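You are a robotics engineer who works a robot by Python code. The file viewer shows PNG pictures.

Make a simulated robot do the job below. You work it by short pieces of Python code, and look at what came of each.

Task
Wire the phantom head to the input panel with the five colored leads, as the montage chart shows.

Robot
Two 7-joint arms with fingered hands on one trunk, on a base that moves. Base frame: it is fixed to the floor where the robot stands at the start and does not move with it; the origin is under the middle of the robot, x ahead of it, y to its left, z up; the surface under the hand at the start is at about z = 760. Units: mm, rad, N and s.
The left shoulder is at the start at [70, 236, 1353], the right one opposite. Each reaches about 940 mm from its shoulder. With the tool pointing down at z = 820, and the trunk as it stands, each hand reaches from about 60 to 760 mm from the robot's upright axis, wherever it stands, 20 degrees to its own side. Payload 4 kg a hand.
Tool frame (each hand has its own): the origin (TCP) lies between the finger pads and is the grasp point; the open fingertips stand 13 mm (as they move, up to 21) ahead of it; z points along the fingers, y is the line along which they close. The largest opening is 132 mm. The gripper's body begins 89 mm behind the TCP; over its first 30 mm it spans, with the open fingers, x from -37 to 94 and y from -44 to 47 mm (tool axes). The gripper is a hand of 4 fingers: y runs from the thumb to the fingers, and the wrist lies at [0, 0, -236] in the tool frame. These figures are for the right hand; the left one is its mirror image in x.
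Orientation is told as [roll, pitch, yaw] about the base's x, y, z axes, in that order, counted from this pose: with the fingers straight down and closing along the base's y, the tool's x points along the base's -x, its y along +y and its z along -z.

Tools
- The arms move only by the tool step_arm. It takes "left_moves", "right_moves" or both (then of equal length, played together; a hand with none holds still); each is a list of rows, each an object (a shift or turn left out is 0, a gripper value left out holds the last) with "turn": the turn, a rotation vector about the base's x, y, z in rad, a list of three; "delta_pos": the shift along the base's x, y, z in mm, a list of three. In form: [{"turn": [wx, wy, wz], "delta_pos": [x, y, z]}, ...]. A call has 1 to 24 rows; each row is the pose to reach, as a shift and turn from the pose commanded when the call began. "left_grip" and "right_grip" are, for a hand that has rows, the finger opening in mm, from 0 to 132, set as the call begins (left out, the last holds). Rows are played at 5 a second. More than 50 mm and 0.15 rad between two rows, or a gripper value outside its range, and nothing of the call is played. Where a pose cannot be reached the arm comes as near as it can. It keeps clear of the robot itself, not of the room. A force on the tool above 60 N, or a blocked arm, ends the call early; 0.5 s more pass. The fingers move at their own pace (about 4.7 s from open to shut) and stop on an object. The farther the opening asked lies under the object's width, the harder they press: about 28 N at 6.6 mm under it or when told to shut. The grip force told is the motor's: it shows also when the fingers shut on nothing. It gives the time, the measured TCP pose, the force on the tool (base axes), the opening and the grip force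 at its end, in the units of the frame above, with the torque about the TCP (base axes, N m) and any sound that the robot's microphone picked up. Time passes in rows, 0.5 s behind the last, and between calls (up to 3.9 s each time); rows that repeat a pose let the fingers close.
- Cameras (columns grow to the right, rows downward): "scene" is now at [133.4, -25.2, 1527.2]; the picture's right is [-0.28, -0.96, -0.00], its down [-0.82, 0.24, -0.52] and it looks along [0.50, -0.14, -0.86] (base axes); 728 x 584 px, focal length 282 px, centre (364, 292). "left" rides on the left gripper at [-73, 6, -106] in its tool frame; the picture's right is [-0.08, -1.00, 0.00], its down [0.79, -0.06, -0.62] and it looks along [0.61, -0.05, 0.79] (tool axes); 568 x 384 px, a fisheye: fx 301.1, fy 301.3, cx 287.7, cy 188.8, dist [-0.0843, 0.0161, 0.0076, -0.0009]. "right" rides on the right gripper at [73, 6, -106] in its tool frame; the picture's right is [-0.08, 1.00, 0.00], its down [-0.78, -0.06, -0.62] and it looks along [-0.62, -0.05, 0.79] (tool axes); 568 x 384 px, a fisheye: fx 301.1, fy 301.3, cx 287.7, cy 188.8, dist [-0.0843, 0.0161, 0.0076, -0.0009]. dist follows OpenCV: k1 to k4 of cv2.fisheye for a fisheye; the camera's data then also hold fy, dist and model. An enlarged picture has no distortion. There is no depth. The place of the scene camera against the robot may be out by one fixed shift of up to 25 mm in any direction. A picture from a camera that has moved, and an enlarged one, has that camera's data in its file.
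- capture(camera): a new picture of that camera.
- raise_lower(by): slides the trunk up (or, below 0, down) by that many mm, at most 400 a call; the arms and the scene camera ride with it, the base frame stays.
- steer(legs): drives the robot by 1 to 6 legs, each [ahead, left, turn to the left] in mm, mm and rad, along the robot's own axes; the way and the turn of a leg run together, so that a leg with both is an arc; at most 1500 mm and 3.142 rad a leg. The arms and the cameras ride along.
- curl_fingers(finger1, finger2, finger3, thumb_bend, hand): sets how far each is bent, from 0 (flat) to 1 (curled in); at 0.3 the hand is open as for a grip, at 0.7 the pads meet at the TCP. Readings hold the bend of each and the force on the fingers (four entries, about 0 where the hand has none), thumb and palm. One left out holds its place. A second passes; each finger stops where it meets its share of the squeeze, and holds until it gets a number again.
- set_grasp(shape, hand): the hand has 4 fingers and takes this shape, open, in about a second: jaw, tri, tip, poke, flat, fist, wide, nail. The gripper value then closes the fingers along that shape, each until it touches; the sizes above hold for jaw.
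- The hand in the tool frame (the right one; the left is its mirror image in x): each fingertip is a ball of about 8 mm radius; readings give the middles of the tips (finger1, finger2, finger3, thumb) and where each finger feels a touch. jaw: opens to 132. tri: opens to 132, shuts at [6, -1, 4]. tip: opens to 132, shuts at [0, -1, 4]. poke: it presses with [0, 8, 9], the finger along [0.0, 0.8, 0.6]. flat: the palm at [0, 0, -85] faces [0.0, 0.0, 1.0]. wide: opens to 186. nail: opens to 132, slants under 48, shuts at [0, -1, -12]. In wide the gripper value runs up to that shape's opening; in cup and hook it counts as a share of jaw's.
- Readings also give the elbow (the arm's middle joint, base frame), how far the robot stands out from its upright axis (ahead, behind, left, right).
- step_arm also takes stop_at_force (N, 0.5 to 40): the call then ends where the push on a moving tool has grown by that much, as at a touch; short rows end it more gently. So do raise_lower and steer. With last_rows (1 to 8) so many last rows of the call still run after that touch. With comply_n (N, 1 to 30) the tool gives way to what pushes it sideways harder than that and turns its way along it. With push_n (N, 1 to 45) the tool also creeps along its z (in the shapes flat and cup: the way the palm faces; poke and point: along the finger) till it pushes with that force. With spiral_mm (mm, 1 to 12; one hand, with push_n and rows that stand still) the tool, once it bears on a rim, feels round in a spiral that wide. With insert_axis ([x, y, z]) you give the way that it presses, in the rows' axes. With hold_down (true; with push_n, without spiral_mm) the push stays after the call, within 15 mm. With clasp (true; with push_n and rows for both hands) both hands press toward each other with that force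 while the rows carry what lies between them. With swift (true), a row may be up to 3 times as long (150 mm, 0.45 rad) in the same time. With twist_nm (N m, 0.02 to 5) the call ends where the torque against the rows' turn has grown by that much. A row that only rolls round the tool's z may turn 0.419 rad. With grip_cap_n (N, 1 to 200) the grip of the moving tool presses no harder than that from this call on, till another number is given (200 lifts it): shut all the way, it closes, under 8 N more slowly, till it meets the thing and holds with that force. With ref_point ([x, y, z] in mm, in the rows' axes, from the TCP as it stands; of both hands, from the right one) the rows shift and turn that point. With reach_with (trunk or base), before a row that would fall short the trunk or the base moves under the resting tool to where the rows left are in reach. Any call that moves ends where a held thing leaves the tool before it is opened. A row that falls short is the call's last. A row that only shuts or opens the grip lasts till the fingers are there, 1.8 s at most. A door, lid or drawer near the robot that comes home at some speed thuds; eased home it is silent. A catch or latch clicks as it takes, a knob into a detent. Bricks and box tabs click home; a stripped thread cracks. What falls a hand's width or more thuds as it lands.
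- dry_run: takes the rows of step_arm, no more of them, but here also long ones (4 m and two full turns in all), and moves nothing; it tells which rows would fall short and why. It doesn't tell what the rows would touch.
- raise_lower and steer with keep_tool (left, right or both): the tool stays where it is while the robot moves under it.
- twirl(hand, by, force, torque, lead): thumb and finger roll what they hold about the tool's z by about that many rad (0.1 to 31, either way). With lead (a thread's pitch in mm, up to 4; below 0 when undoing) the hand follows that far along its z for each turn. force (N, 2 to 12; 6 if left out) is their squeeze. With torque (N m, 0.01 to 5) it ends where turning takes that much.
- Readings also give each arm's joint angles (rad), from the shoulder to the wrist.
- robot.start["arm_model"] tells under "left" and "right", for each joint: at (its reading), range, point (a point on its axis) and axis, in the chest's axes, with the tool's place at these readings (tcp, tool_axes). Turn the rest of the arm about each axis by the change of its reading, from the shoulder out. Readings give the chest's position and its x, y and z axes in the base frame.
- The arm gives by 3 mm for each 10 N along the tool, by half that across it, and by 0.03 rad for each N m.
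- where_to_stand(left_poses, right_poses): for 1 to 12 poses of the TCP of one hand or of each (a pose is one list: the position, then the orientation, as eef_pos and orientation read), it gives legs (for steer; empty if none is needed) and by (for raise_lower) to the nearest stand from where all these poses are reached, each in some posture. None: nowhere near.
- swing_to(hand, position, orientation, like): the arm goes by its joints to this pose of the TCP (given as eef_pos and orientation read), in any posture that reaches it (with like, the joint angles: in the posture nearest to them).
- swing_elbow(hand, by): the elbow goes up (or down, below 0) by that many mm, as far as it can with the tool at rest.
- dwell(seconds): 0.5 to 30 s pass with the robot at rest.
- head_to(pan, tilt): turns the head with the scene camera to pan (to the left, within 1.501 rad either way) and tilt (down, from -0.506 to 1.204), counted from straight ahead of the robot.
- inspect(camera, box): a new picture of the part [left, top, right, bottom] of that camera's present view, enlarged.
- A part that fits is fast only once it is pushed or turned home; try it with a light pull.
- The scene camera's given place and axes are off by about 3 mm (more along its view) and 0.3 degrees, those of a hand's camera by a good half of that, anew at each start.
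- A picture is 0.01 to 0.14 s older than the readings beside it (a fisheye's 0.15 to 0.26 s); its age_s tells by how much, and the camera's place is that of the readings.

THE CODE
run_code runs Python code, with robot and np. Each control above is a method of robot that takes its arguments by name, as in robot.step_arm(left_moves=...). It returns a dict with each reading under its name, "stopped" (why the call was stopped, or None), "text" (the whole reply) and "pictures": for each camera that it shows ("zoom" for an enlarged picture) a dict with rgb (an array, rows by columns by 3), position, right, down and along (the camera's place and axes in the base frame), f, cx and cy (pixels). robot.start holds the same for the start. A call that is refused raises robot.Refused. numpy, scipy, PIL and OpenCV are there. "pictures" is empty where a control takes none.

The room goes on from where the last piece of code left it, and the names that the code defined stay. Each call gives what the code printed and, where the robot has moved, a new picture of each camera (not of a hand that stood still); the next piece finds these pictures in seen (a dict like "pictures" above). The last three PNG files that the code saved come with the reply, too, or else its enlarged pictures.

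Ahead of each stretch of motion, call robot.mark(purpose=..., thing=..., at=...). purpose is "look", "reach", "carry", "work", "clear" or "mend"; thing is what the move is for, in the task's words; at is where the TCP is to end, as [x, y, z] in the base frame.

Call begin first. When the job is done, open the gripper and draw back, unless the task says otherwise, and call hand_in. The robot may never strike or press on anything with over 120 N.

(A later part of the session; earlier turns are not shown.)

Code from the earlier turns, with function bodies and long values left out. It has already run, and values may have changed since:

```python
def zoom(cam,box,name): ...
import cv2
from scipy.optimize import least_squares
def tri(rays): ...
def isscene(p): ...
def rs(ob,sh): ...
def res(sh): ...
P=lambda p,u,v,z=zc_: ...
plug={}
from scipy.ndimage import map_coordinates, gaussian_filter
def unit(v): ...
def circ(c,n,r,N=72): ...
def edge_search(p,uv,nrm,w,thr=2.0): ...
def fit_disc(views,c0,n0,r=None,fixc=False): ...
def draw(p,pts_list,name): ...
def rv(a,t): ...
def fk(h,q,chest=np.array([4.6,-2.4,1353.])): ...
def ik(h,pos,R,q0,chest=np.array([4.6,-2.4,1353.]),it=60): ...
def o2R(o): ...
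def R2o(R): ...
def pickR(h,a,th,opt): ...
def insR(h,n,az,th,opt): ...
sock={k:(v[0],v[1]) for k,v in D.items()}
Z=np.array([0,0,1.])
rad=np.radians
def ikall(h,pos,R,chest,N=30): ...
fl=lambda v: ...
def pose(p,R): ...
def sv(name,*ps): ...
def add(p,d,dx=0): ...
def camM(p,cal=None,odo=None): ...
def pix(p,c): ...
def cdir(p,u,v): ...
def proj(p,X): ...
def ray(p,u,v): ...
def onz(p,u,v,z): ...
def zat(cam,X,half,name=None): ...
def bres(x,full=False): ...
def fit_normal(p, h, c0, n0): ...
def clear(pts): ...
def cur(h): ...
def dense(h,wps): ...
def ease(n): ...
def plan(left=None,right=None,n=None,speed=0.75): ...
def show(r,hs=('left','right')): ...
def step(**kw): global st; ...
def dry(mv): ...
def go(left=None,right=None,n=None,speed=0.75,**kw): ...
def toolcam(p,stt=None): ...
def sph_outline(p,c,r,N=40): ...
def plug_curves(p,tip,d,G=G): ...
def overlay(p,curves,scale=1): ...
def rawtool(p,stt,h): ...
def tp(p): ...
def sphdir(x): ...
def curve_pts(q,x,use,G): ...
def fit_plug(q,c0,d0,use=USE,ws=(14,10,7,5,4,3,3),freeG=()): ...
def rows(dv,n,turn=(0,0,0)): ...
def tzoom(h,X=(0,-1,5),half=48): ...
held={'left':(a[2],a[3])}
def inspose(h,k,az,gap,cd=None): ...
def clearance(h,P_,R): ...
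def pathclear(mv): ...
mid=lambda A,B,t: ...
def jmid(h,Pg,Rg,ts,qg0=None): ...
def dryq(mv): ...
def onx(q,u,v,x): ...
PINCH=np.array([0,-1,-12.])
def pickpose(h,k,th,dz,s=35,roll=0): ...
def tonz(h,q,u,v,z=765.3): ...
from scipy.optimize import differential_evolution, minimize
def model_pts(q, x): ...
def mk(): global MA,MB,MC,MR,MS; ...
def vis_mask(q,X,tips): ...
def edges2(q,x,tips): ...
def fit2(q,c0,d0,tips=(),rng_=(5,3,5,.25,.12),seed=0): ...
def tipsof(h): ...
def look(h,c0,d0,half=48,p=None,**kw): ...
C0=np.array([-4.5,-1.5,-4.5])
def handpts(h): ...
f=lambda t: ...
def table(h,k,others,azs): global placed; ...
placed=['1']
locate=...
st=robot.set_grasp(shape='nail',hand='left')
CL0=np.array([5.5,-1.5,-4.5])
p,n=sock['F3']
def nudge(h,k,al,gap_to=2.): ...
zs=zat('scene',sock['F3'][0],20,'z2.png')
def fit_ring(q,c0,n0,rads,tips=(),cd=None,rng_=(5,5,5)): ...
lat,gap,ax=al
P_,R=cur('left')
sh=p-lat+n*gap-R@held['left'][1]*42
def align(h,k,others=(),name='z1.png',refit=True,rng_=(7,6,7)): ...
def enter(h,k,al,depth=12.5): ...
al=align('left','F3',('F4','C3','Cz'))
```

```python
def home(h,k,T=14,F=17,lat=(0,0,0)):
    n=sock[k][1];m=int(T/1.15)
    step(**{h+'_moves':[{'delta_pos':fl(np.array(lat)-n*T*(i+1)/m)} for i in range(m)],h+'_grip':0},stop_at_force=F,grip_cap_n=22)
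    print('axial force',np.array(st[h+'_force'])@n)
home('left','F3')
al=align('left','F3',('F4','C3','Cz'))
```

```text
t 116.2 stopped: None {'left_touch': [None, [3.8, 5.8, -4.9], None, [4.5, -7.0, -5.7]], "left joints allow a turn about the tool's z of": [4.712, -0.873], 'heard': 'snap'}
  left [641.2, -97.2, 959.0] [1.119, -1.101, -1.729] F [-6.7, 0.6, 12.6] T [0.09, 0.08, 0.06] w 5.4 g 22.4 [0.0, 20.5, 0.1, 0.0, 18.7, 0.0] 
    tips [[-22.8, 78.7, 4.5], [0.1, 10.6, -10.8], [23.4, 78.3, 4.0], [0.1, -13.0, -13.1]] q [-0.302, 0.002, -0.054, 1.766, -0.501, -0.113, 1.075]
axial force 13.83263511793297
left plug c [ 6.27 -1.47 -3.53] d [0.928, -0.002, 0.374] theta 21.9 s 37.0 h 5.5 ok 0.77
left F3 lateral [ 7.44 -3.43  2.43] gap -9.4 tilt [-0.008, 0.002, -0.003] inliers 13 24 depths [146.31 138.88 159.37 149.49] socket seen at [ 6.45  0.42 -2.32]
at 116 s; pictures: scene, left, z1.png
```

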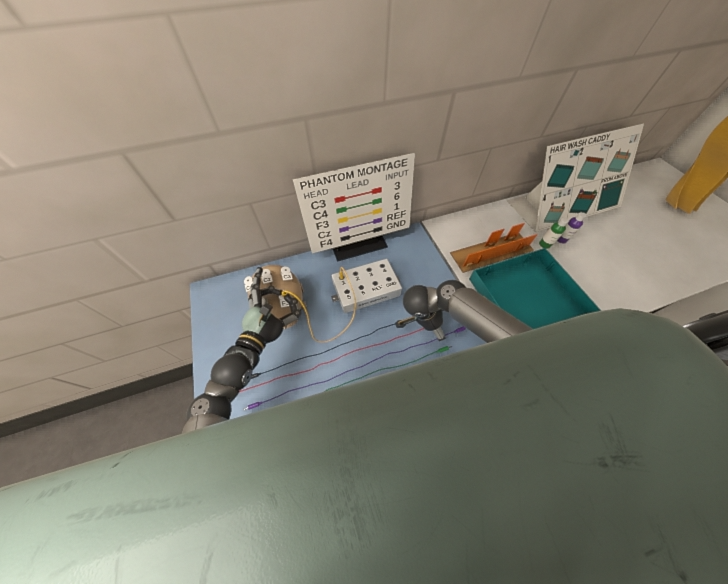

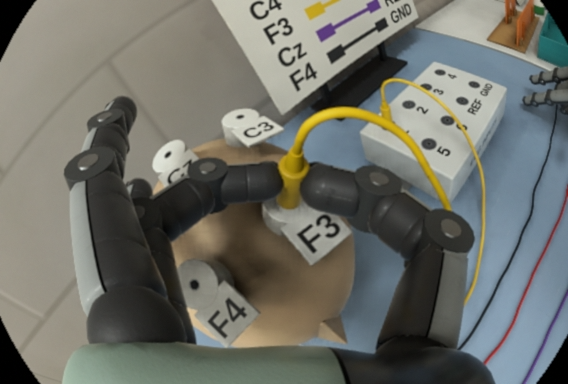

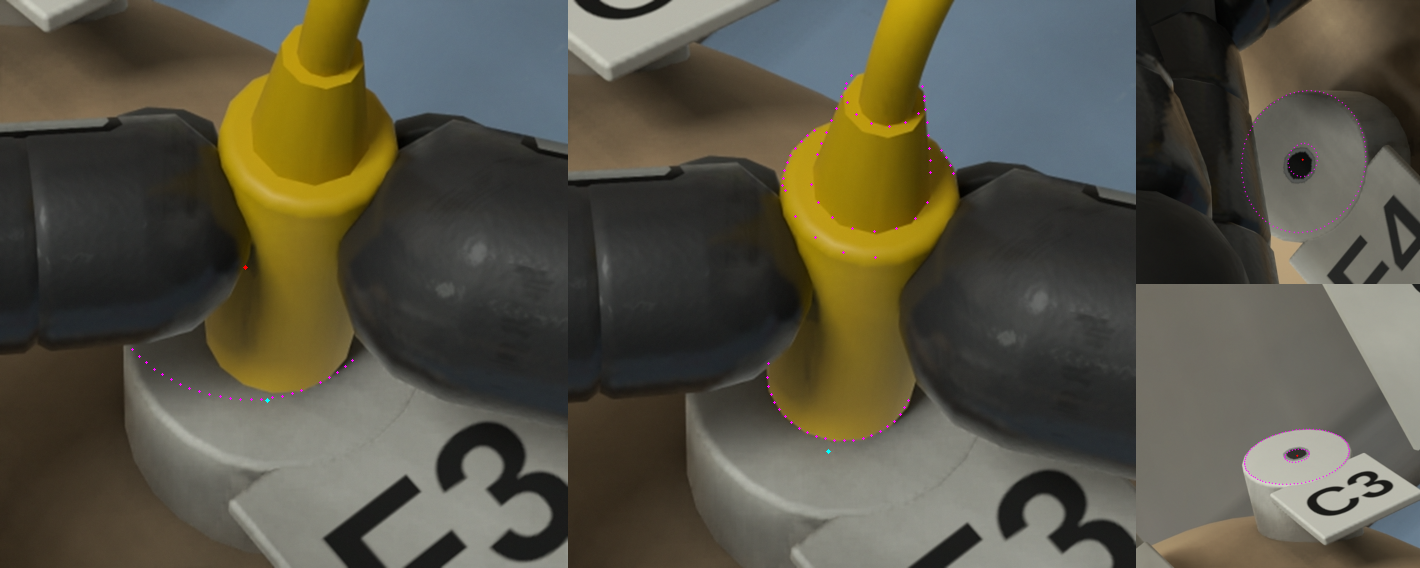

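```python
def pull(h,k,stiff=2.1,target=2.5):
    n=sock[k][1];F=np.array(st[h+'_force'])@n;T=(F+target)/stiff;m=max(2,int(np.ceil(T/1.6)))
    step(**{h+'_moves':rows(n*T,m)});F2=np.array(st[h+'_force'])@n;print('axial force',F,'->',F2,'over',T);return F2
pull('left','F3')
sv('z1.png',tzoom('left',CL0));sv('z2.png',zat('scene',[560,-200,780],90))
```

```text
t 117.7 stopped: None {'left_touch': [None, [3.2, 5.4, -5.1], None, [3.3, -7.8, -5.5]], "left joints allow a turn about the tool's z of": [4.712, -0.873]}
  left [641.1, -97.0, 959.1] [1.099, -1.097, -1.707] F [-0.1, 0.7, -0.8] T [-0.01, -0.04, 0.0] w 4.6 g 10.6 [0.1, 17.7, 0.0, 0.0, 17.4, 0.0] 
    tips [[-22.8, 78.7, 4.5], [0.1, 10.6, -10.8], [23.4, 78.3, 4.0], [0.1, -13.0, -13.1]] q [-0.311, -0.002, -0.056, 1.782, -0.497, -0.129, 1.079]
axial force 13.83263511793297 -> -0.8192905915603802 over 7.777445294253795
at 118 s; pictures: scene, z1.png, z2.png
```

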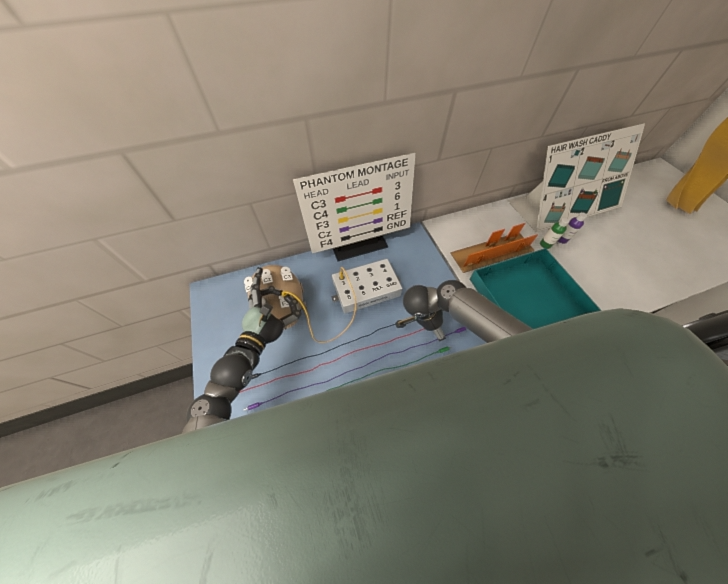

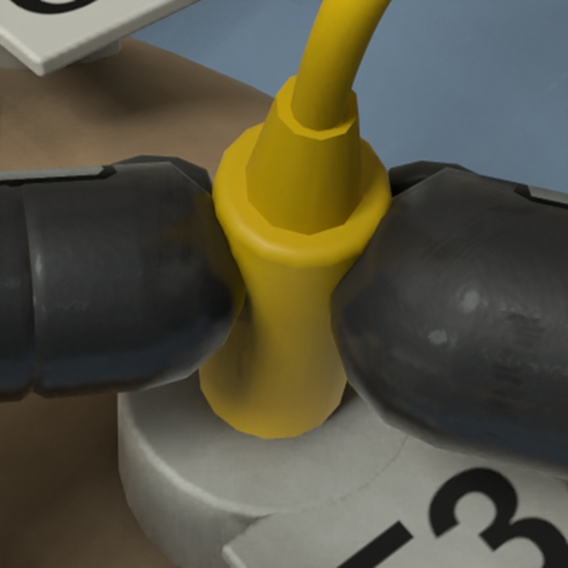

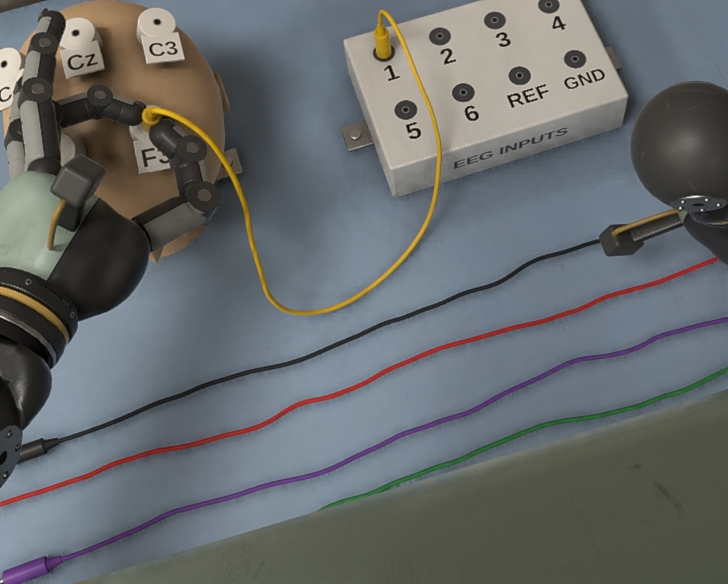

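```python
n=sock['F3'][1];step(left_moves=rows(n*1.6,1));F=np.array(st['left_force'])@n;print(F);pz=tzoom('left',CL0)
def leave_to(h,k,nxt,via,th=25,dz=14,n=22,ts=(.3,.65),roll=3.5,out=(20,8),run=True):
    P_,R=cur(h);nn=sock[k][1];back=-unit(R[:,2]-nn*(R[:,2]@nn))
    Pg,Rg=pickpose(h,nxt,th,dz,roll=roll);J=jmid(h,Pg,Rg,ts,qg0=[.1,.4,-.6,1.5,.2,-1.6,.3])
    w=[(P_+back*out[0]+nn*out[1],R)]+[(v,j[1]) for v,j in zip(via,J)]+[(Pg,Rg)]
    mv=plan(**{h:w},n=n);pathclear(mv);return w,dryq(mv)
def release(h,k,dz=1.):
    step(**{h+'_moves':rows(-sock[k][1]*dz,1)*3,h+'_grip':19})
if F<-2:
    placed.append('F3')
    w,ok=leave_to('left','F3','rL',[[560,0,965],[505,100,870]])
    if ok:
        robot.mark(purpose='clear',thing='yellow lead, plug in F3',at=fl(w[1][0]));release('left','F3',1.5)
        robot.mark(purpose='reach',thing='red lead, left plug',at=fl(w[-1][0]-[0,0,15]));go(left=w,n=22)
        sv('z1.png',pz,locate('left','rL'),locate('right','rR'))
```

```text
t 118.4 stopped: None {'left_touch': [None, [2.2, 5.5, -6.2], None, [1.7, -7.2, -7.7]], "left joints allow a turn about the tool's z of": [4.712, -0.873]}
  left [640.7, -96.8, 959.1] [1.098, -1.099, -1.709] F [2.1, 1.2, -2.4] T [0.0, -0.05, -0.02] w 5.3 g 13.0 [0.0, 8.8, 0.1, 0.0, 8.4, 0.0] 
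    tips [[-22.7, 76.4, 4.4], [0.1, 10.6, -10.8], [23.1, 77.1, 4.1], [0.1, -13.0, -13.1]] q [-0.314, 0.0, -0.054, 1.787, -0.499, -0.129, 1.08]
-3.205204702586116
left goal q [-0.01  0.48 -0.73  1.65  0.29 -1.6   0.54] 0.0 0.41 [ 196.6   231.17 1095.89]
left 22 {'head': (29, 0), 'panel': (191, 0), 'table': (2, 21), 'chart': (157, 0), 'posts': (12, 0), 'plugs': (4, 0)}
DRY every row is in reach
t 119.5 stopped: None {'left_mean force': [0.15, 0.78, 0.32], 'right_mean force': [-0.22, 0.04, -0.04], "left joints allow a turn about the tool's z of": [4.712, -0.873]}
  left [640.4, -97.9, 958.2] [1.1, -1.099, -1.707] F [0.3, 0.5, -0.2] T [-0.02, 0.0, 0.0] w 17.4 g 0.0 [0.0, 0.0, 0.0, 0.1, 0.0, 0.0] 
    tips [[-23.2, 87.0, -1.2], [0.1, 16.9, -11.4], [22.3, 86.9, -0.7], [0.1, -19.1, -12.6]] q [-0.312, -0.002, -0.056, 1.782, -0.497, -0.126, 1.077]
t 124.2 stopped: None {"left joints allow a turn about the tool's z of": [4.887, -3.491]}
  left [484.5, 136.6, 775.4] [0.067, 0.434, -1.476] F [0.3, -0.7, -0.4] T [-0.02, -0.01, 0.04] w 19.6 g 0.1 [0.0, 0.0, 0.1, 0.1, 0.0, 0.0] 
    tips [[-23.7, 103.1, -13.0], [0.2, 17.7, -10.9], [23.3, 101.9, -11.6], [0.1, -19.1, -12.6]] q [-0.04, 0.464, -0.548, 1.663, -0.412, -1.6, 1.066]
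left rL centre [481.24 135.94 764.98] dir [-0.07  1.   -0.01] ok 0.86 -> [481.26 135.76 765.3 ] moved [ 0.84 -2.94  0.  ]
right rR centre [ 517.28 -503.76  767.6 ] dir [ 0.05 -1.   -0.02] ok 0.83 -> [ 517.28 -505.14  765.3 ] moved [ 0.26 -0.28  0.  ]
at 124 s; pictures: scene, left, z1.png
```

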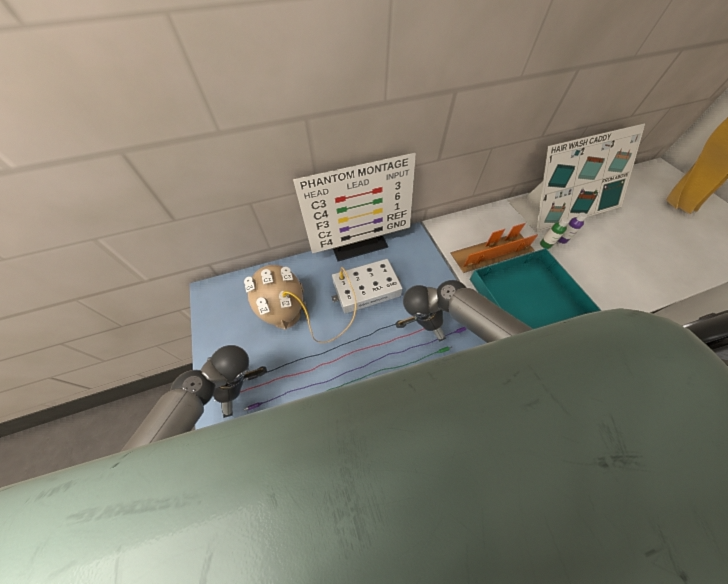

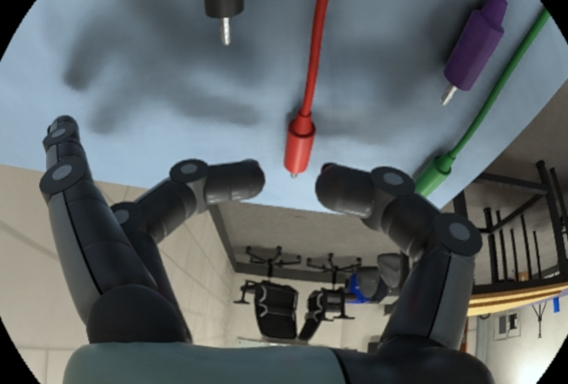

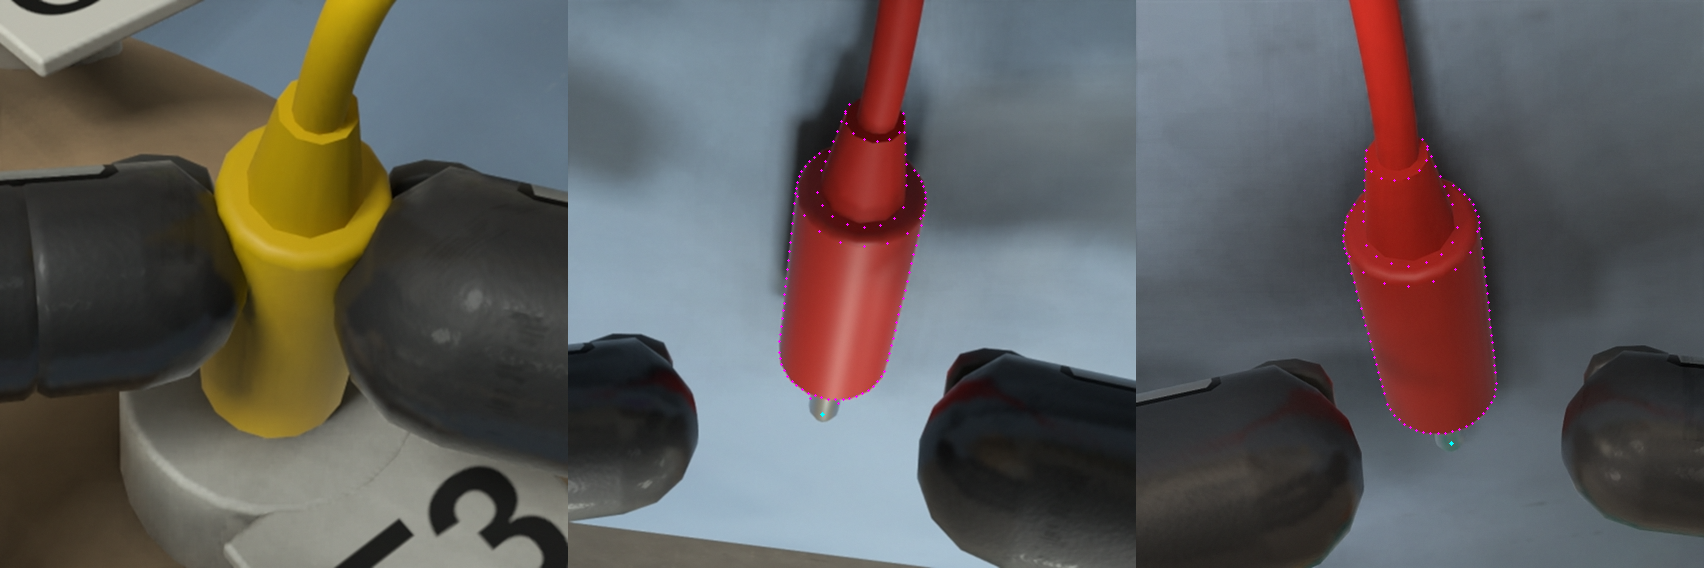

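```python
def touchdown(h,k,s=35.3,ylat=-1.4):
    P_,R=cur(h);A,d=plug[k];c=R.T@(A-d*28-P_);p=tzoom(h,c,55)
    c1,d1,ok,im=fit2(tp(p),c,R.T@d,tipsof(h),(7,7,7,.1,.2));assert ok>.6,ok
    dw=unit(R@d1*[1,1,0]);off=R@(c1-[0,ylat,-12])-dw*(s-28);H=-off[2]-5;xy=off*[1,1,0];print(h,'shift',xy,'down',H,'yaw err',d1[1])
    zs=[z for z in (H*.25,H*.5,H-5) if z<H-4.9]+list(np.arange(H-3,H+5,1.1));zs=sorted(set(zs))
    step(**{h+'_moves':[{'delta_pos':fl(xy*min(1,(i+1)/2)-Z*z)} for i,z in enumerate(zs)]},stop_at_force=3.5)
    d0=R.T@dw;dn=unit(Z-d0*d0[2]);return look(h,PINCH+d0*(s-28)+dn*5,d0,half=60,rng_=(6,5,6,.15,.25))
robot.mark(purpose='reach',thing='red lead, right plug',at=fl(pickpose('right','rR',25,-1)[0]));b=touchdown('right','rR')
robot.mark(purpose='reach',thing='red lead, left plug',at=fl(pickpose('left','rL',25,-1)[0]));a=touchdown('left','rL')
show(st,['right']);b=look('right',b[2],b[3],half=60)
sv('z1.png',a[1],b[1])
```

```text
right shift [-0.52  4.64 -0.  ] down 11.82499606735868 yaw err 0.01830328192627425
t 126.9 stopped: stopped in row 11 (right hand): the force on the tool changed by as much as was asked; the commanded pose now lies on the row's line, as far along as the tool got {'right_touch': [[25.9, 102.7, -6.1], None, None, [7.0, -16.0, -3.3]], "right joints allow a turn about the tool's z of": [4.189, -5.76], 'stopped in row 11 (right hand)': "the force on the tool changed by as much as was asked; the commanded pose now lies on the row's line, as far along as the tool got"}
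  right [517.8, -499.7, 759.5] [0.054, -0.435, -1.56] F [0.6, -0.3, 1.8] T [0.07, -0.08, -0.01] w 18.4 g 0.1 [0.9, 0.0, 0.1, 0.1, 1.1, 0.1] 
    tips [[23.3, 103.7, -13.1], [-0.1, 16.9, -10.3], [-22.7, 101.7, -12.1], [-0.1, -18.6, -13.8]] q [0.073, 0.555, -0.527, 1.506, -0.73, -1.408, 1.211]
right plug c [-5.45 -1.31 -4.59] d [-0.905, 0.021, 0.426] theta 25.2 s 36.1 h 4.4 ok 0.79
left shift [-0.43 -2.97 -0.  ] down 14.70239715479103 yaw err -0.007085919421325668
t 129.6 stopped: stopped in row 11 (left hand): the force on the tool changed by as much as was asked; the commanded pose now lies on the row's line, as far along as the tool got {'left_touch': [None, None, None, [-6.2, -20.6, -3.9]], 'right_touch': [[26.2, 102.6, -6.7], None, None, [5.6, -15.6, -2.6]], "left joints allow a turn about the tool's z of": [5.236, -4.014], 'stopped in row 11 (left hand)': "the force on the tool changed by as much as was asked; the commanded pose now lies on the row's line, as far along as the tool got"}
  left [481.1, 134.9, 760.0] [0.065, 0.432, -1.473] F [0.8, 0.1, 1.6] T [-0.02, 0.03, -0.01] w 19.2 g 0.0 [0.0, 0.0, 0.0, 0.0, 0.9, 0.1] 
    tips [[-23.7, 103.1, -13.0], [0.2, 17.7, -10.9], [23.3, 101.9, -11.6], [0.1, -18.7, -12.0]] q [-0.016, 0.469, -0.6, 1.613, -0.393, -1.56, 1.089]
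left plug c [ 4.86 -0.8  -5.25] d [0.903, -0.006, 0.429] theta 25.4 s 35.3 h 4.0 ok 0.79
t 129.6 stopped: stopped in row 11 (left hand): the force on the tool changed by as much as was asked; the commanded pose now lies on the row's line, as far along as the tool got {'left_touch': [None, None, None, [-6.2, -20.6, -3.9]], 'right_touch': [[26.2, 102.6, -6.7], None, None, [5.6, -15.6, -2.6]], "left joints allow a turn about the tool's z of": [5.236, -4.014], 'stopped in row 11 (left hand)': "the force on the tool changed by as much as was asked; the commanded pose now lies on the row's line, as far along as the tool got"}
  right [517.8, -499.7, 759.5] [0.052, -0.434, -1.562] F [0.1, -0.8, 2.2] T [0.03, -0.05, 0.06] w 18.7 g 0.1 [0.6, 0.0, 0.1, 0.0, 1.4, 0.0] 
    tips [[23.3, 103.7, -13.1], [-0.1, 16.9, -10.3], [-22.7, 101.7, -12.1], [-0.1, -18.6, -13.8]] q [0.075, 0.553, -0.525, 1.504, -0.733, -1.41, 1.21]
right plug c [-5.2  -1.21 -5.14] d [-0.899, 0.02, 0.437] theta 25.9 s 35.7 h 3.9 ok 0.82
at 130 s; pictures: scene, right, left, z1.png
```

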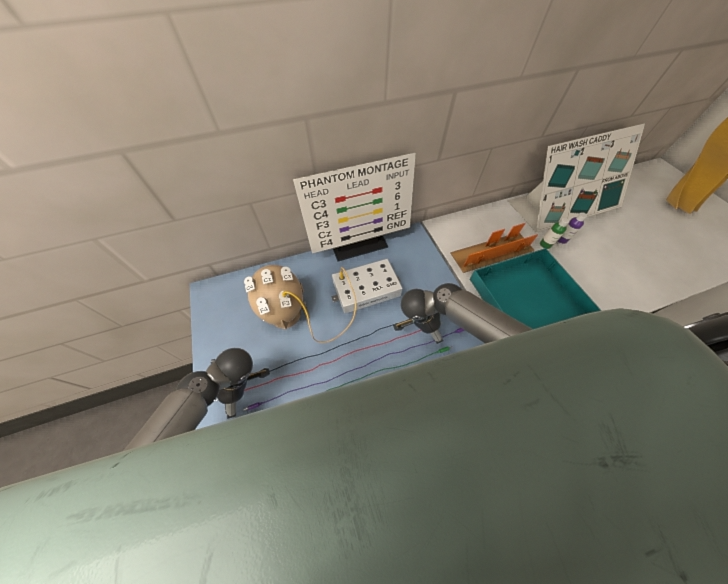

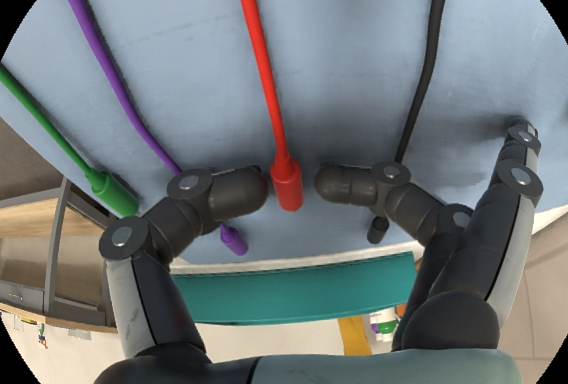

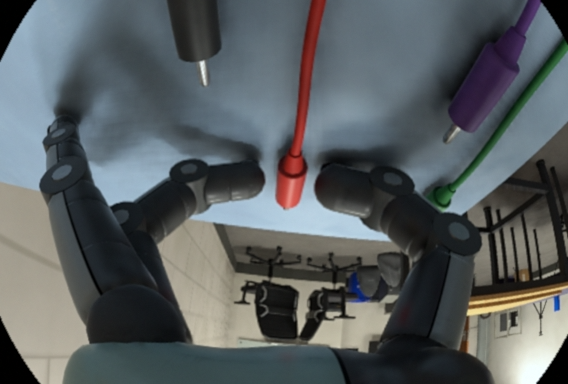

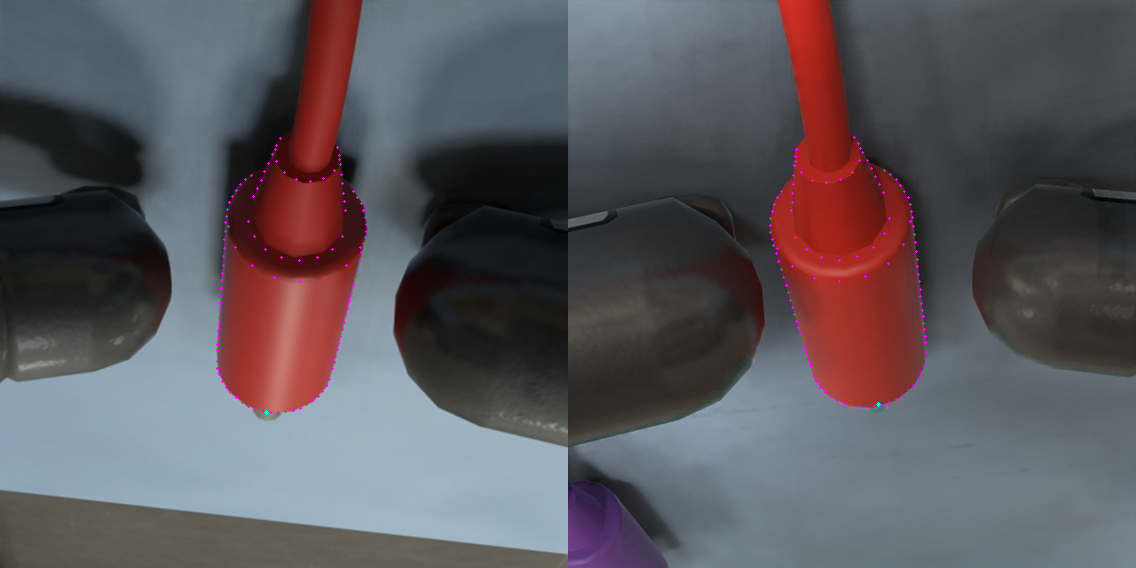

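```python
def shut_lift(thing,at,a,b):
    step(left_moves=rows([0,0,-.9],1)*2,right_moves=rows([0,0,-.7],1)*2,left_grip=0,right_grip=0,grip_cap_n=14)
    robot.mark(purpose='carry',thing=thing,at=fl(at))
    L=((0,4),(1.5,11),(4,20),(7,27))
    step(left_moves=[{'delta_pos':[0,-y,z]} for y,z in L],right_moves=[{'delta_pos':[0,y,z]} for y,z in L],left_grip=0,right_grip=0,grip_cap_n=14)
    a=look('left',a[2],a[3],p=tzoom('left',CL0));b=look('right',b[2],b[3],p=tzoom('right',C0));held['left']=a[2:];held['right']=b[2:]
    sv('z1.png',a[1],b[1]);return a,b
a,b=shut_lift('red lead',sock['3'][0]+[0,0,16],a,b)
azl,azr=-72,55
Pgl,Rgl=inspose('left','C3',azl,7);Jl=jmid('left',Pgl,Rgl,(.15,.42))
Pgr,Rgr=inspose('right','3',azr,7);Jr=jmid('right',Pgr,Rgr,(.15,.42))
print(clearance('left',*inspose('left','C3',azl,-14.5)),clearance('right',*inspose('right','3',azr,-14.5)))
wl=[([492,100,845],Jl[0][1]),([520,25,960],Jl[1][1])];wr=[([530,-470,820],Jr[0][1]),([570,-425,870],Jr[1][1])]
mv=plan(left=wl,right=wr,n=20);pathclear(mv);dryq(mv)
```

```text
t 131.3 stopped: None {'left_touch': [[-26.3, 100.4, -4.5], [3.2, 4.0, -6.2], None, [2.8, -7.8, -6.8]], 'right_touch': [[25.8, 101.0, -4.5], [-3.4, 4.2, -5.9], None, [-2.0, -6.9, -6.8]], "left joints allow a turn about the tool's z of": [5.585, -4.014], "right joints allow a turn about the tool's z of": [4.189, -5.76]}
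  left [482.6, 132.9, 760.7] [0.075, 0.43, -1.47] F [1.9, 0.3, 3.3] T [-0.05, -0.27, -0.01] w 6.2 g 14.3 [2.3, 10.3, 0.1, 0.0, 10.5, 0.1] 
    tips [[-22.7, 100.5, -10.2], [0.1, 10.3, -10.4], [22.6, 88.0, -0.7], [-0.7, -13.6, -13.4]] q [-0.01, 0.475, -0.611, 1.611, -0.387, -1.552, 1.096]
  right [518.3, -499.6, 759.8] [0.061, -0.433, -1.562] F [1.6, 0.6, 2.9] T [0.09, -0.27, 0.04] w 5.9 g 14.3 [2.5, 10.5, 0.0, 0.0, 10.5, 0.0] 
    tips [[23.1, 100.3, -10.6], [0.4, 10.6, -11.3], [-23.0, 84.2, 1.7], [0.2, -14.4, -12.7]] q [0.073, 0.56, -0.532, 1.51, -0.726, -1.403, 1.213]
t 132.6 stopped: None {'left_touch': [None, [-0.1, 4.3, -7.9], None, [0.6, -7.9, -8.0]], 'right_touch': [None, [-0.8, 4.4, -7.8], None, [-0.5, -7.6, -9.2]], "left joints allow a turn about the tool's z of": [4.887, -3.316], "right joints allow a turn about the tool's z of": [4.189, -5.76]}
  left [482.5, 128.1, 785.1] [0.067, 0.434, -1.475] F [-0.3, -0.2, -0.1] T [0.0, 0.01, -0.01] w 6.7 g 6.4 [0.1, 4.5, 0.0, 0.0, 4.6, 0.0] 
    tips [[-23.4, 87.3, 0.2], [0.1, 10.3, -10.4], [23.6, 85.4, 1.8], [-0.7, -13.6, -13.4]] q [-0.044, 0.449, -0.541, 1.693, -0.405, -1.635, 1.054]
  right [517.3, -492.7, 787.8] [0.052, -0.434, -1.558] F [0.2, 1.1, -0.5] T [-0.01, -0.01, 0.01] w 5.9 g 6.3 [0.1, 5.0, 0.0, 0.0, 5.1, 0.1] 
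    tips [[22.7, 85.8, 1.4], [0.4, 10.6, -11.3], [-23.0, 84.2, 1.7], [0.2, -14.4, -12.7]] q [0.017, 0.496, -0.389, 1.597, -0.81, -1.515, 1.18]
left plug c [ 6.16 -1.83 -4.21] d [0.917, -0.012, 0.398] theta 23.4 s 36.8 h 4.7 ok 0.73
right plug c [-6.69 -1.15 -2.74] d [-0.915, -0.007, 0.402] theta 23.7 s 37.9 h 5.8 ok 0.81
left goal q [ 0.55  0.49 -0.67  1.47 -0.9  -0.22  1.97] 0.0 0.56 [ 363.85  234.78 1158.64]
right goal q [ 0.57  0.53 -0.78  0.69 -0.68  0.57  1.8 ] 0.0 0.65 [ 364.37 -538.31 1166.51]
{'head': np.float64(28.398523645949425), 'panel': np.float64(191.30371570485605), 'table': np.float64(193.329269364497), 'chart': np.float64(33.09212237209181), 'posts': np.float64(9.620844377052826), 'plugs': np.float64(8.589724246441314)} {'head': np.float64(213.06930348685898), 'panel': np.float64(4.598107509028111), 'table': np.float64(40.31870790008941), 'chart': np.float64(8.05707812418052), 'posts': np.float64(242.74395500541584), 'plugs': np.float64(76.23540289066715)}
left 20 {'head': (83, 12), 'panel': (280, 0), 'table': (15, 0), 'chart': (236, 19), 'posts': (65, 15), 'plugs': (109, 19)}
right 20 {'head': (267, 6), 'panel': (27, 6), 'table': (16, 0), 'chart': (180, 19), 'posts': (267, 11), 'plugs': (173, 19)}
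DRY every row is in reach
at 133 s; pictures: scene, right, left, z1.png
```

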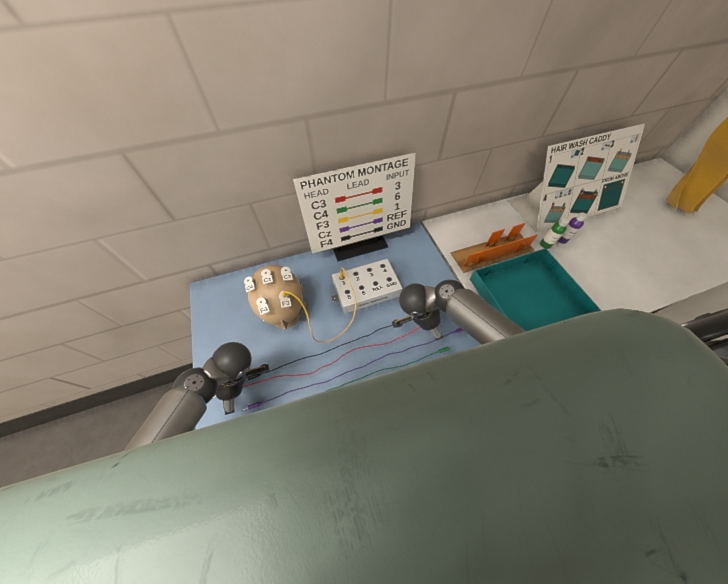

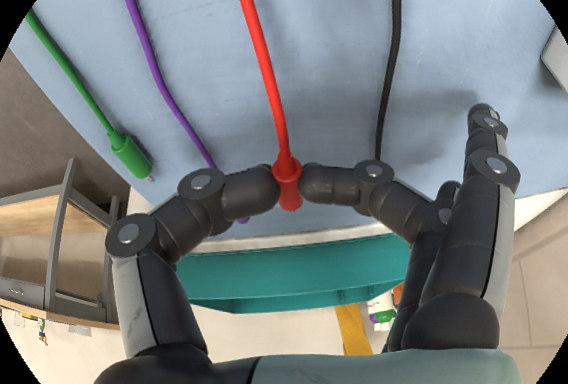

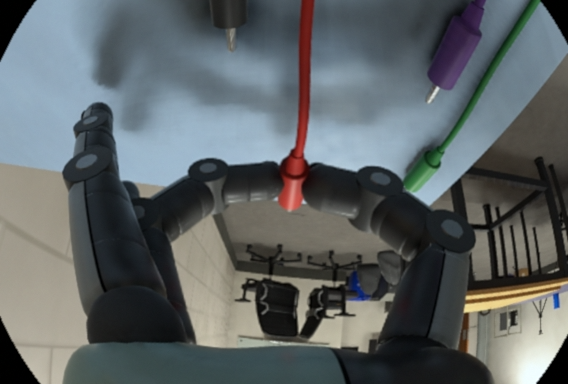

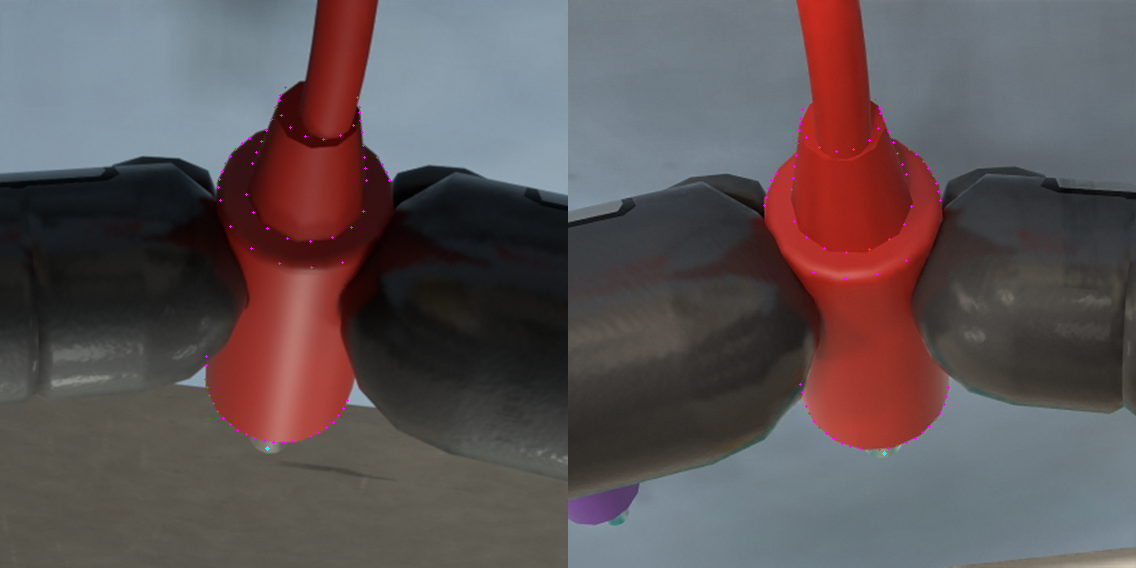

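```python
def refine(h,p,c,d,L):
    q=tp(p);q['_oM']=camM(q);o=q['_oM'][0];tips=tipsof(h)
    x=np.r_[c,np.arctan2(d[2],d[0]),np.arcsin(d[1])]
    for w in (3,3):
        uv,n,v=edges2(q,x,tips);e,ok=edge_search(q,uv,n,w,.7);ok&=v
        x0=x.copy();x0[:3]=o+unit(x[:3]-o)*L
        def f(x):
            y=x.copy();y[:3]=o+unit(x[:3]-o)*L
            return np.r_[((edges2(q,y,tips)[0]-e)*n).sum(1)[ok],np.linalg.norm(x[:3]-o)-L]
        x=least_squares(f,x0,loss='soft_l1',f_scale=1.5).x;x[:3]=o+unit(x[:3]-o)*L
    return x[:3],sphdir(x[3:5])
camo={h:camM(tp({'cam':h}))[0] for h in ('left','right')}
depth={'left':np.linalg.norm(np.array([4.86,-.8,-5.25])-camo['left'])+.4,'right':np.linalg.norm(np.array([-5.3,-1.25,-4.87])-camo['right'])+.4}
def hold(h):
    b=look(h,*held[h],p=tzoom(h,CL0 if h=='left' else C0));c,d=refine(h,b[0],b[2],b[3],depth[h])
    print('   held',c,np.round(d,3).tolist(),'tip shift',c+d*28.5-held[h][0]-held[h][1]*28.5);held[h]=(c,d);return b[1]
hold('left');hold('right')
step(**mv)
sv('z1.png',hold('left'),hold('right'))
```

```text
left plug c [ 6.36 -1.84 -3.92] d [0.919, -0.011, 0.394] theta 23.2 s 37.0 h 4.9 ok 0.7
   held [ 5.38 -1.75 -5.21] [0.914, -0.012, 0.405] tip shift [-0.88  0.07 -0.78]
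right plug c [-6.62 -1.14 -2.84] d [-0.915, -0.006, 0.404] theta 23.8 s 37.8 h 5.7 ok 0.84
   held [-5.36 -1.07 -4.4 ] [-0.91, -0.007, 0.414] tip shift [ 1.49  0.07 -1.32]
t 138.4 stopped: None {'left_touch': [None, [0.8, 3.9, -8.7], None, [0.6, -7.0, -9.4]], 'right_touch': [None, [-1.5, 4.4, -7.8], None, [-0.9, -7.1, -8.1]], "left joints allow a turn about the tool's z of": [1.396, -3.142], "right joints allow a turn about the tool's z of": [1.222, -5.236]}
  left [521.1, 24.7, 959.3] [0.4, -0.124, -1.422] F [-0.7, 0.7, 0.4] T [-0.01, 0.02, -0.01] w 6.7 g 6.0 [0.1, 4.4, 0.0, 0.0, 4.5, 0.0] 
    tips [[-23.4, 87.3, 0.2], [0.1, 10.3, -10.4], [23.6, 85.4, 1.8], [-0.7, -13.6, -13.4]] q [-0.358, 0.009, -0.058, 2.3, -0.401, -1.52, 0.639]
  right [570.7, -428.5, 869.6] [0.202, 0.248, -1.77] F [0.8, 0.6, -0.5] T [0.01, 0.01, -0.01] w 5.9 g 5.9 [0.0, 5.2, 0.0, 0.0, 5.1, 0.0] 
    tips [[23.1, 80.5, 3.3], [0.4, 10.6, -11.3], [-22.4, 82.7, 1.8], [0.2, -14.4, -12.7]] q [0.258, 0.927, -0.637, 1.798, -1.045, -0.571, 2.037]
left plug c [ 6.99 -1.9  -3.07] d [0.927, -0.007, 0.376] theta 22.1 s 37.8 h 5.6 ok 0.72
   held [ 5.39 -1.72 -5.22] [0.917, -0.009, 0.399] tip shift [ 0.09  0.1  -0.18]
right plug c [-6.46 -1.11 -3.08] d [-0.916, -0.005, 0.401] theta 23.6 s 37.5 h 5.6 ok 0.72
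   held [-5.41 -1.03 -4.44] [-0.911, -0.005, 0.412] tip shift [-0.08  0.11 -0.09]
at 138 s; pictures: scene, right, left, z1.png
```

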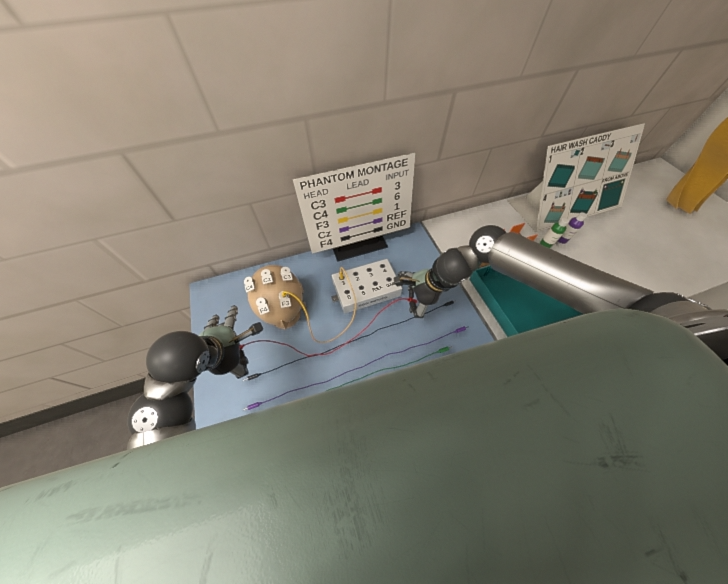

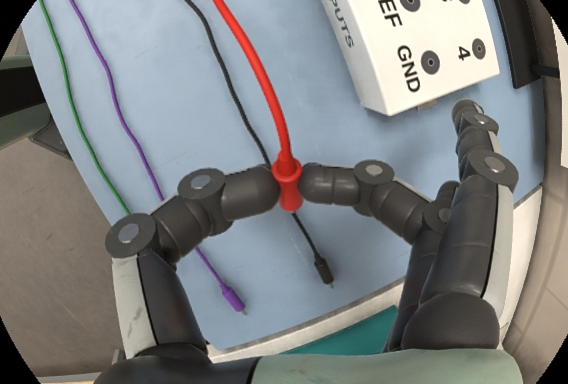

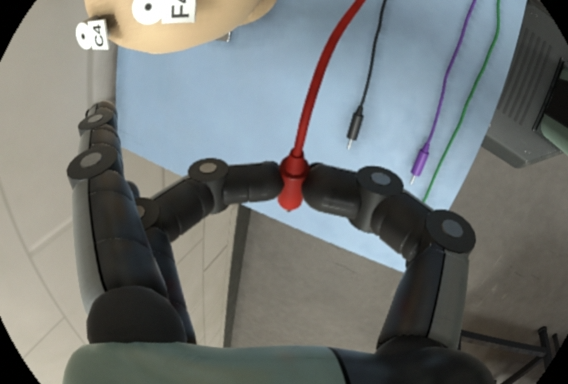

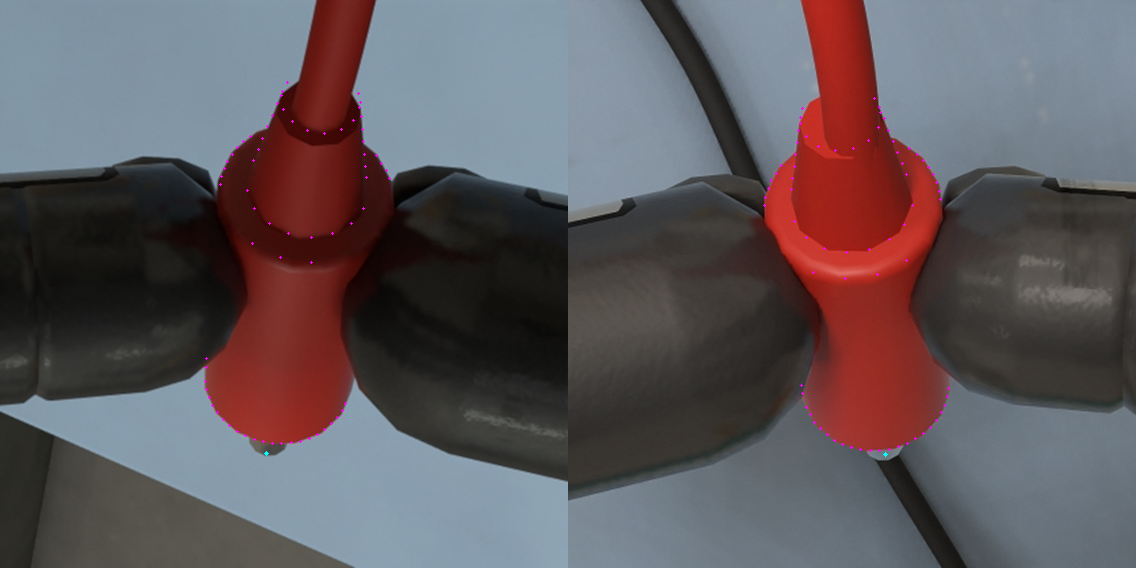

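```python
def align(h,k,others=(),name='z1.png',refit=True,rng_=(7,6,7),inside=False):
    P_,R=cur(h);p,n=sock[k];ims=[]
    if refit: ims.append(hold(h))
    tipt=held[h][0]+held[h][1]*28.5;rads=[9.05,2.85] if n[2]>.9999 else [12.25,2.85]
    c_t=R.T@(p+bias.get(k,0)-P_);pz=tzoom(h,c_t,48);o,_=camM(tp(pz))
    c,n_,v_,im=fit_ring(tp(pz),c_t,R.T@n,rads,tipsof(h),held[h],rng_=rng_ if k not in bias else (4.5,3.5,4.5))
    u0=unit(c-o);L0=np.linalg.norm(c-o);Ls=[L0];Ws=[1/(1. if n[2]>.9999 else 2.)**2];oi=[]
    for k2 in others:
        dv=R.T@(sock[k2][0]-p);p2=tzoom(h,c+dv,44)
        c2,n2,v2,im2=fit_ring(tp(p2),c+dv,R.T@sock[k2][1],rads,tipsof(h),held[h],rng_=(4,3,4));oi.append(cv2.resize(im2['rgb'],(284,284)))
        if n2>55:
            u2=unit(c2-o);f=lambda L:np.arccos(u0@unit(u0*L[0]+dv))-np.arccos(u0@u2);L_=least_squares(lambda L:f(L)*1000,[L0]).x[0]
            if abs(L_-L0)<6: Ls.append(L_);Ws.append(1.)
    L=np.average(Ls,weights=Ws);c=o+u0*L
    off=R@(c-tipt);gap=-off@n;lat=off+n*gap;ax=np.cross(R@held[h][1],-n)
    u_,v2=proj(tp(pz),tipt)[0];cv2.circle(im['rgb'],(int(u_),int(v2)),2,(0,255,255),-1)
    print(h,k,'lateral',lat,'gap %.1f'%gap,'tilt',np.round(ax,3).tolist(),'inliers',n_,v_,'depths',np.array(Ls),'socket seen at',P_+R@c-p)
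    if n_>40: bias[k]=P_+R@c-p
    if oi: ims.append({'rgb':np.vstack(oi[:2])})
    sv(name,im,*ims);return lat,gap,ax
bias={}
Pgl,Rgl=inspose('left','C3',azl,9);Jl=jmid('left',Pgl,Rgl,(.45,.85))
Pgr,Rgr=inspose('right','3',azr,7);Jr=jmid('right',Pgr,Rgr,(.55,))
wl=[([580,-50,1048],Jl[0][1]),([680,-115,1042],Jl[1][1]),inspose('left','C3',azl,24),(Pgl,Rgl)]
wr=[([670,-388,882],Jr[0][1]),inspose('right','3',azr,20),(Pgr,Rgr)]
mv=plan(left=wl,right=wr,n=24);pathclear(mv)
if dryq(mv):
    step(**mv)
    ar=align('right','3',('4','GND','REF'),'z1.png');al=align('left','C3',('Cz','C4','F4'),'z2.png')
```

```text
left goal q [ 0.56  0.49 -0.67  1.47 -0.9  -0.22  1.97] 0.0 0.56 [ 364.63  234.4  1159.  ]
right goal q [ 0.58  0.53 -0.78  0.68 -0.69  0.56  1.8 ] 0.0 0.65 [ 365.67 -537.12 1166.75]
left 24 {'head': (50, 23), 'panel': (204, 23), 'table': (197, 0), 'chart': (34, 23), 'posts': (31, 23), 'plugs': (22, 23)}
right 24 {'head': (210, 21), 'panel': (23, 23), 'table': (59, 23), 'chart': (7, 21), 'posts': (231, 20), 'plugs': (76, 23)}
DRY left hand would fall short: row 7, 8, 9, 10, 11, 12, 13, 14, 15, 16, 17, 18, 19, 20, 21, 22, 23, 24 (row 7: the arm would meet the robot's body; short by 15.0 mm and 0.052 rad; another posture of the arm reaches the last pose; with reach_with the robot looks f
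at 138 s; pictures: scene
```

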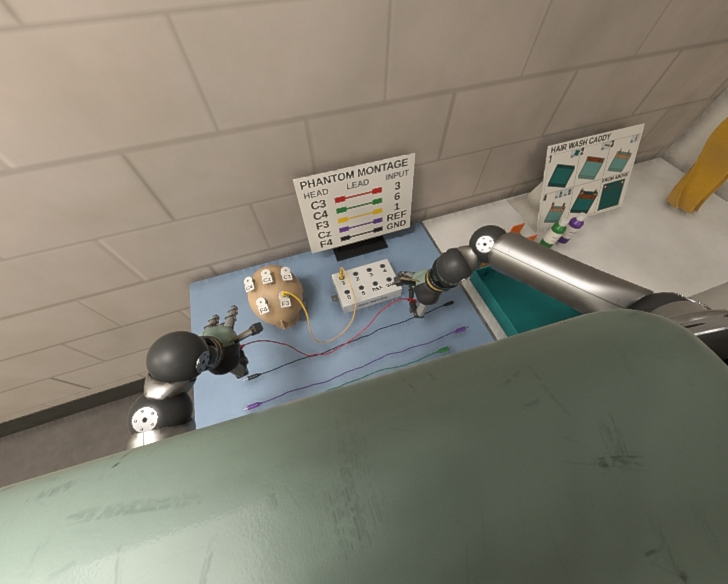

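```python
Y=np.array([0,1.,0]);X=np.array([1.,0,0]);ok=False
Rl=cur('left')[1]
for pit,rol in ((15,0),(20,10),(28,15)):
    R1=rv(Y,-rad(pit))@rv(X,rad(rol))@Jl[0][1];R0_=rv(Y,-rad(pit*.4))@mid(Rl,R1,.4)
    wl=[([545,5,995],R0_),([585,-45,1048],R1),([680,-115,1042],Jl[1][1]),inspose('left','C3',azl,24),(Pgl,Rgl)]
    mv=plan(left=wl,right=wr,n=24);print(R0_[:,2],R1[:,2],Jl[1][1][:,2]);pathclear(mv)
    if dryq(mv): ok=True;break
if ok:
    step(**mv)
    ar=align('right','3',('4','GND','REF'),'z1.png');al=align('left','C3',('Cz','C4','F4'),'z2.png')
```

```text
[ 0.66 -0.21 -0.72] [ 0.77 -0.43 -0.48] [ 0.44 -0.68 -0.59]
left 24 {'head': (50, 23), 'panel': (204, 23), 'table': (195, 0), 'chart': (34, 23), 'posts': (31, 23), 'plugs': (22, 23)}
right 24 {'head': (210, 21), 'panel': (23, 23), 'table': (59, 23), 'chart': (7, 21), 'posts': (231, 20), 'plugs': (76, 23)}
DRY every row is in reach
t 144.4 stopped: None {'left_touch': [None, [0.9, 4.3, -7.9], None, [1.4, -6.7, -8.0]], 'right_touch': [None, [-0.4, 3.9, -7.6], None, [-0.7, -6.9, -7.8]], "left joints allow a turn about the tool's z of": [5.934, -1.571], "right joints allow a turn about the tool's z of": [2.269, -6.283]}
  left [720.1, -129.7, 986.9] [0.3, -0.894, -1.501] F [0.0, -0.3, 0.3] T [-0.02, 0.02, 0.0] w 6.1 g 6.1 [0.1, 5.1, 0.0, 0.0, 5.2, 0.1] 
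    tips [[-23.4, 87.3, 0.2], [0.1, 10.3, -10.4], [23.2, 76.9, 4.0], [-0.7, -13.6, -13.4]] q [0.393, 0.244, -0.232, 1.461, -1.173, -0.475, 1.747]
  right [755.1, -354.6, 845.5] [0.02, 1.138, -2.168] F [-1.2, 0.0, 0.5] T [0.0, 0.02, 0.02] w 5.9 g 6.0 [0.1, 5.3, 0.0, 0.0, 5.3, 0.1] 
    tips [[23.1, 80.5, 3.3], [0.4, 10.6, -11.3], [-22.4, 82.7, 1.8], [0.2, -14.4, -12.7]] q [0.52, 0.489, -0.571, 0.705, -0.817, 0.431, 1.655]
right plug c [-5.05 -0.97 -5.06] d [-0.901, -0.006, 0.433] theta 25.6 s 35.6 h 4.1 ok 0.71
   held [-5.49 -0.99 -4.5 ] [-0.903, -0.006, 0.429] tip shift [0.13 0.02 0.4 ]
Traceback (most recent call last):
  File "code76", line 11, in <module>
    ar=align('right','3',('4','GND','REF'),'z1.png');al=align('left','C3',('Cz','C4','F4'),'z2.png')
  File "code75", line 10, in align
    dv=R.T@(sock[k2][0]-p);p2=tzoom(h,c+dv,44)
                              ~~~~~^^^^^^^^^^^
  File "code30", line 9, in tzoom
    p=robot.inspect(camera=h,box=[int(u-half),int(v-half),int(u+half),int(v+half)])['pictures']['zoom'];p['cam']=h;return p
      ~~~~~~~~~~~~~^^^^^^^^^^^^^^^^^^^^^^^^^^^^^^^^^^^^^^^^^^^^^^^^^^^^^^^^^^^^^^^^
Refused: 403 is not a number from 0 to 384
at 144 s; pictures: scene, right, left, 339_zoom.png, 340_zoom.png, 341_zoom.png
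```

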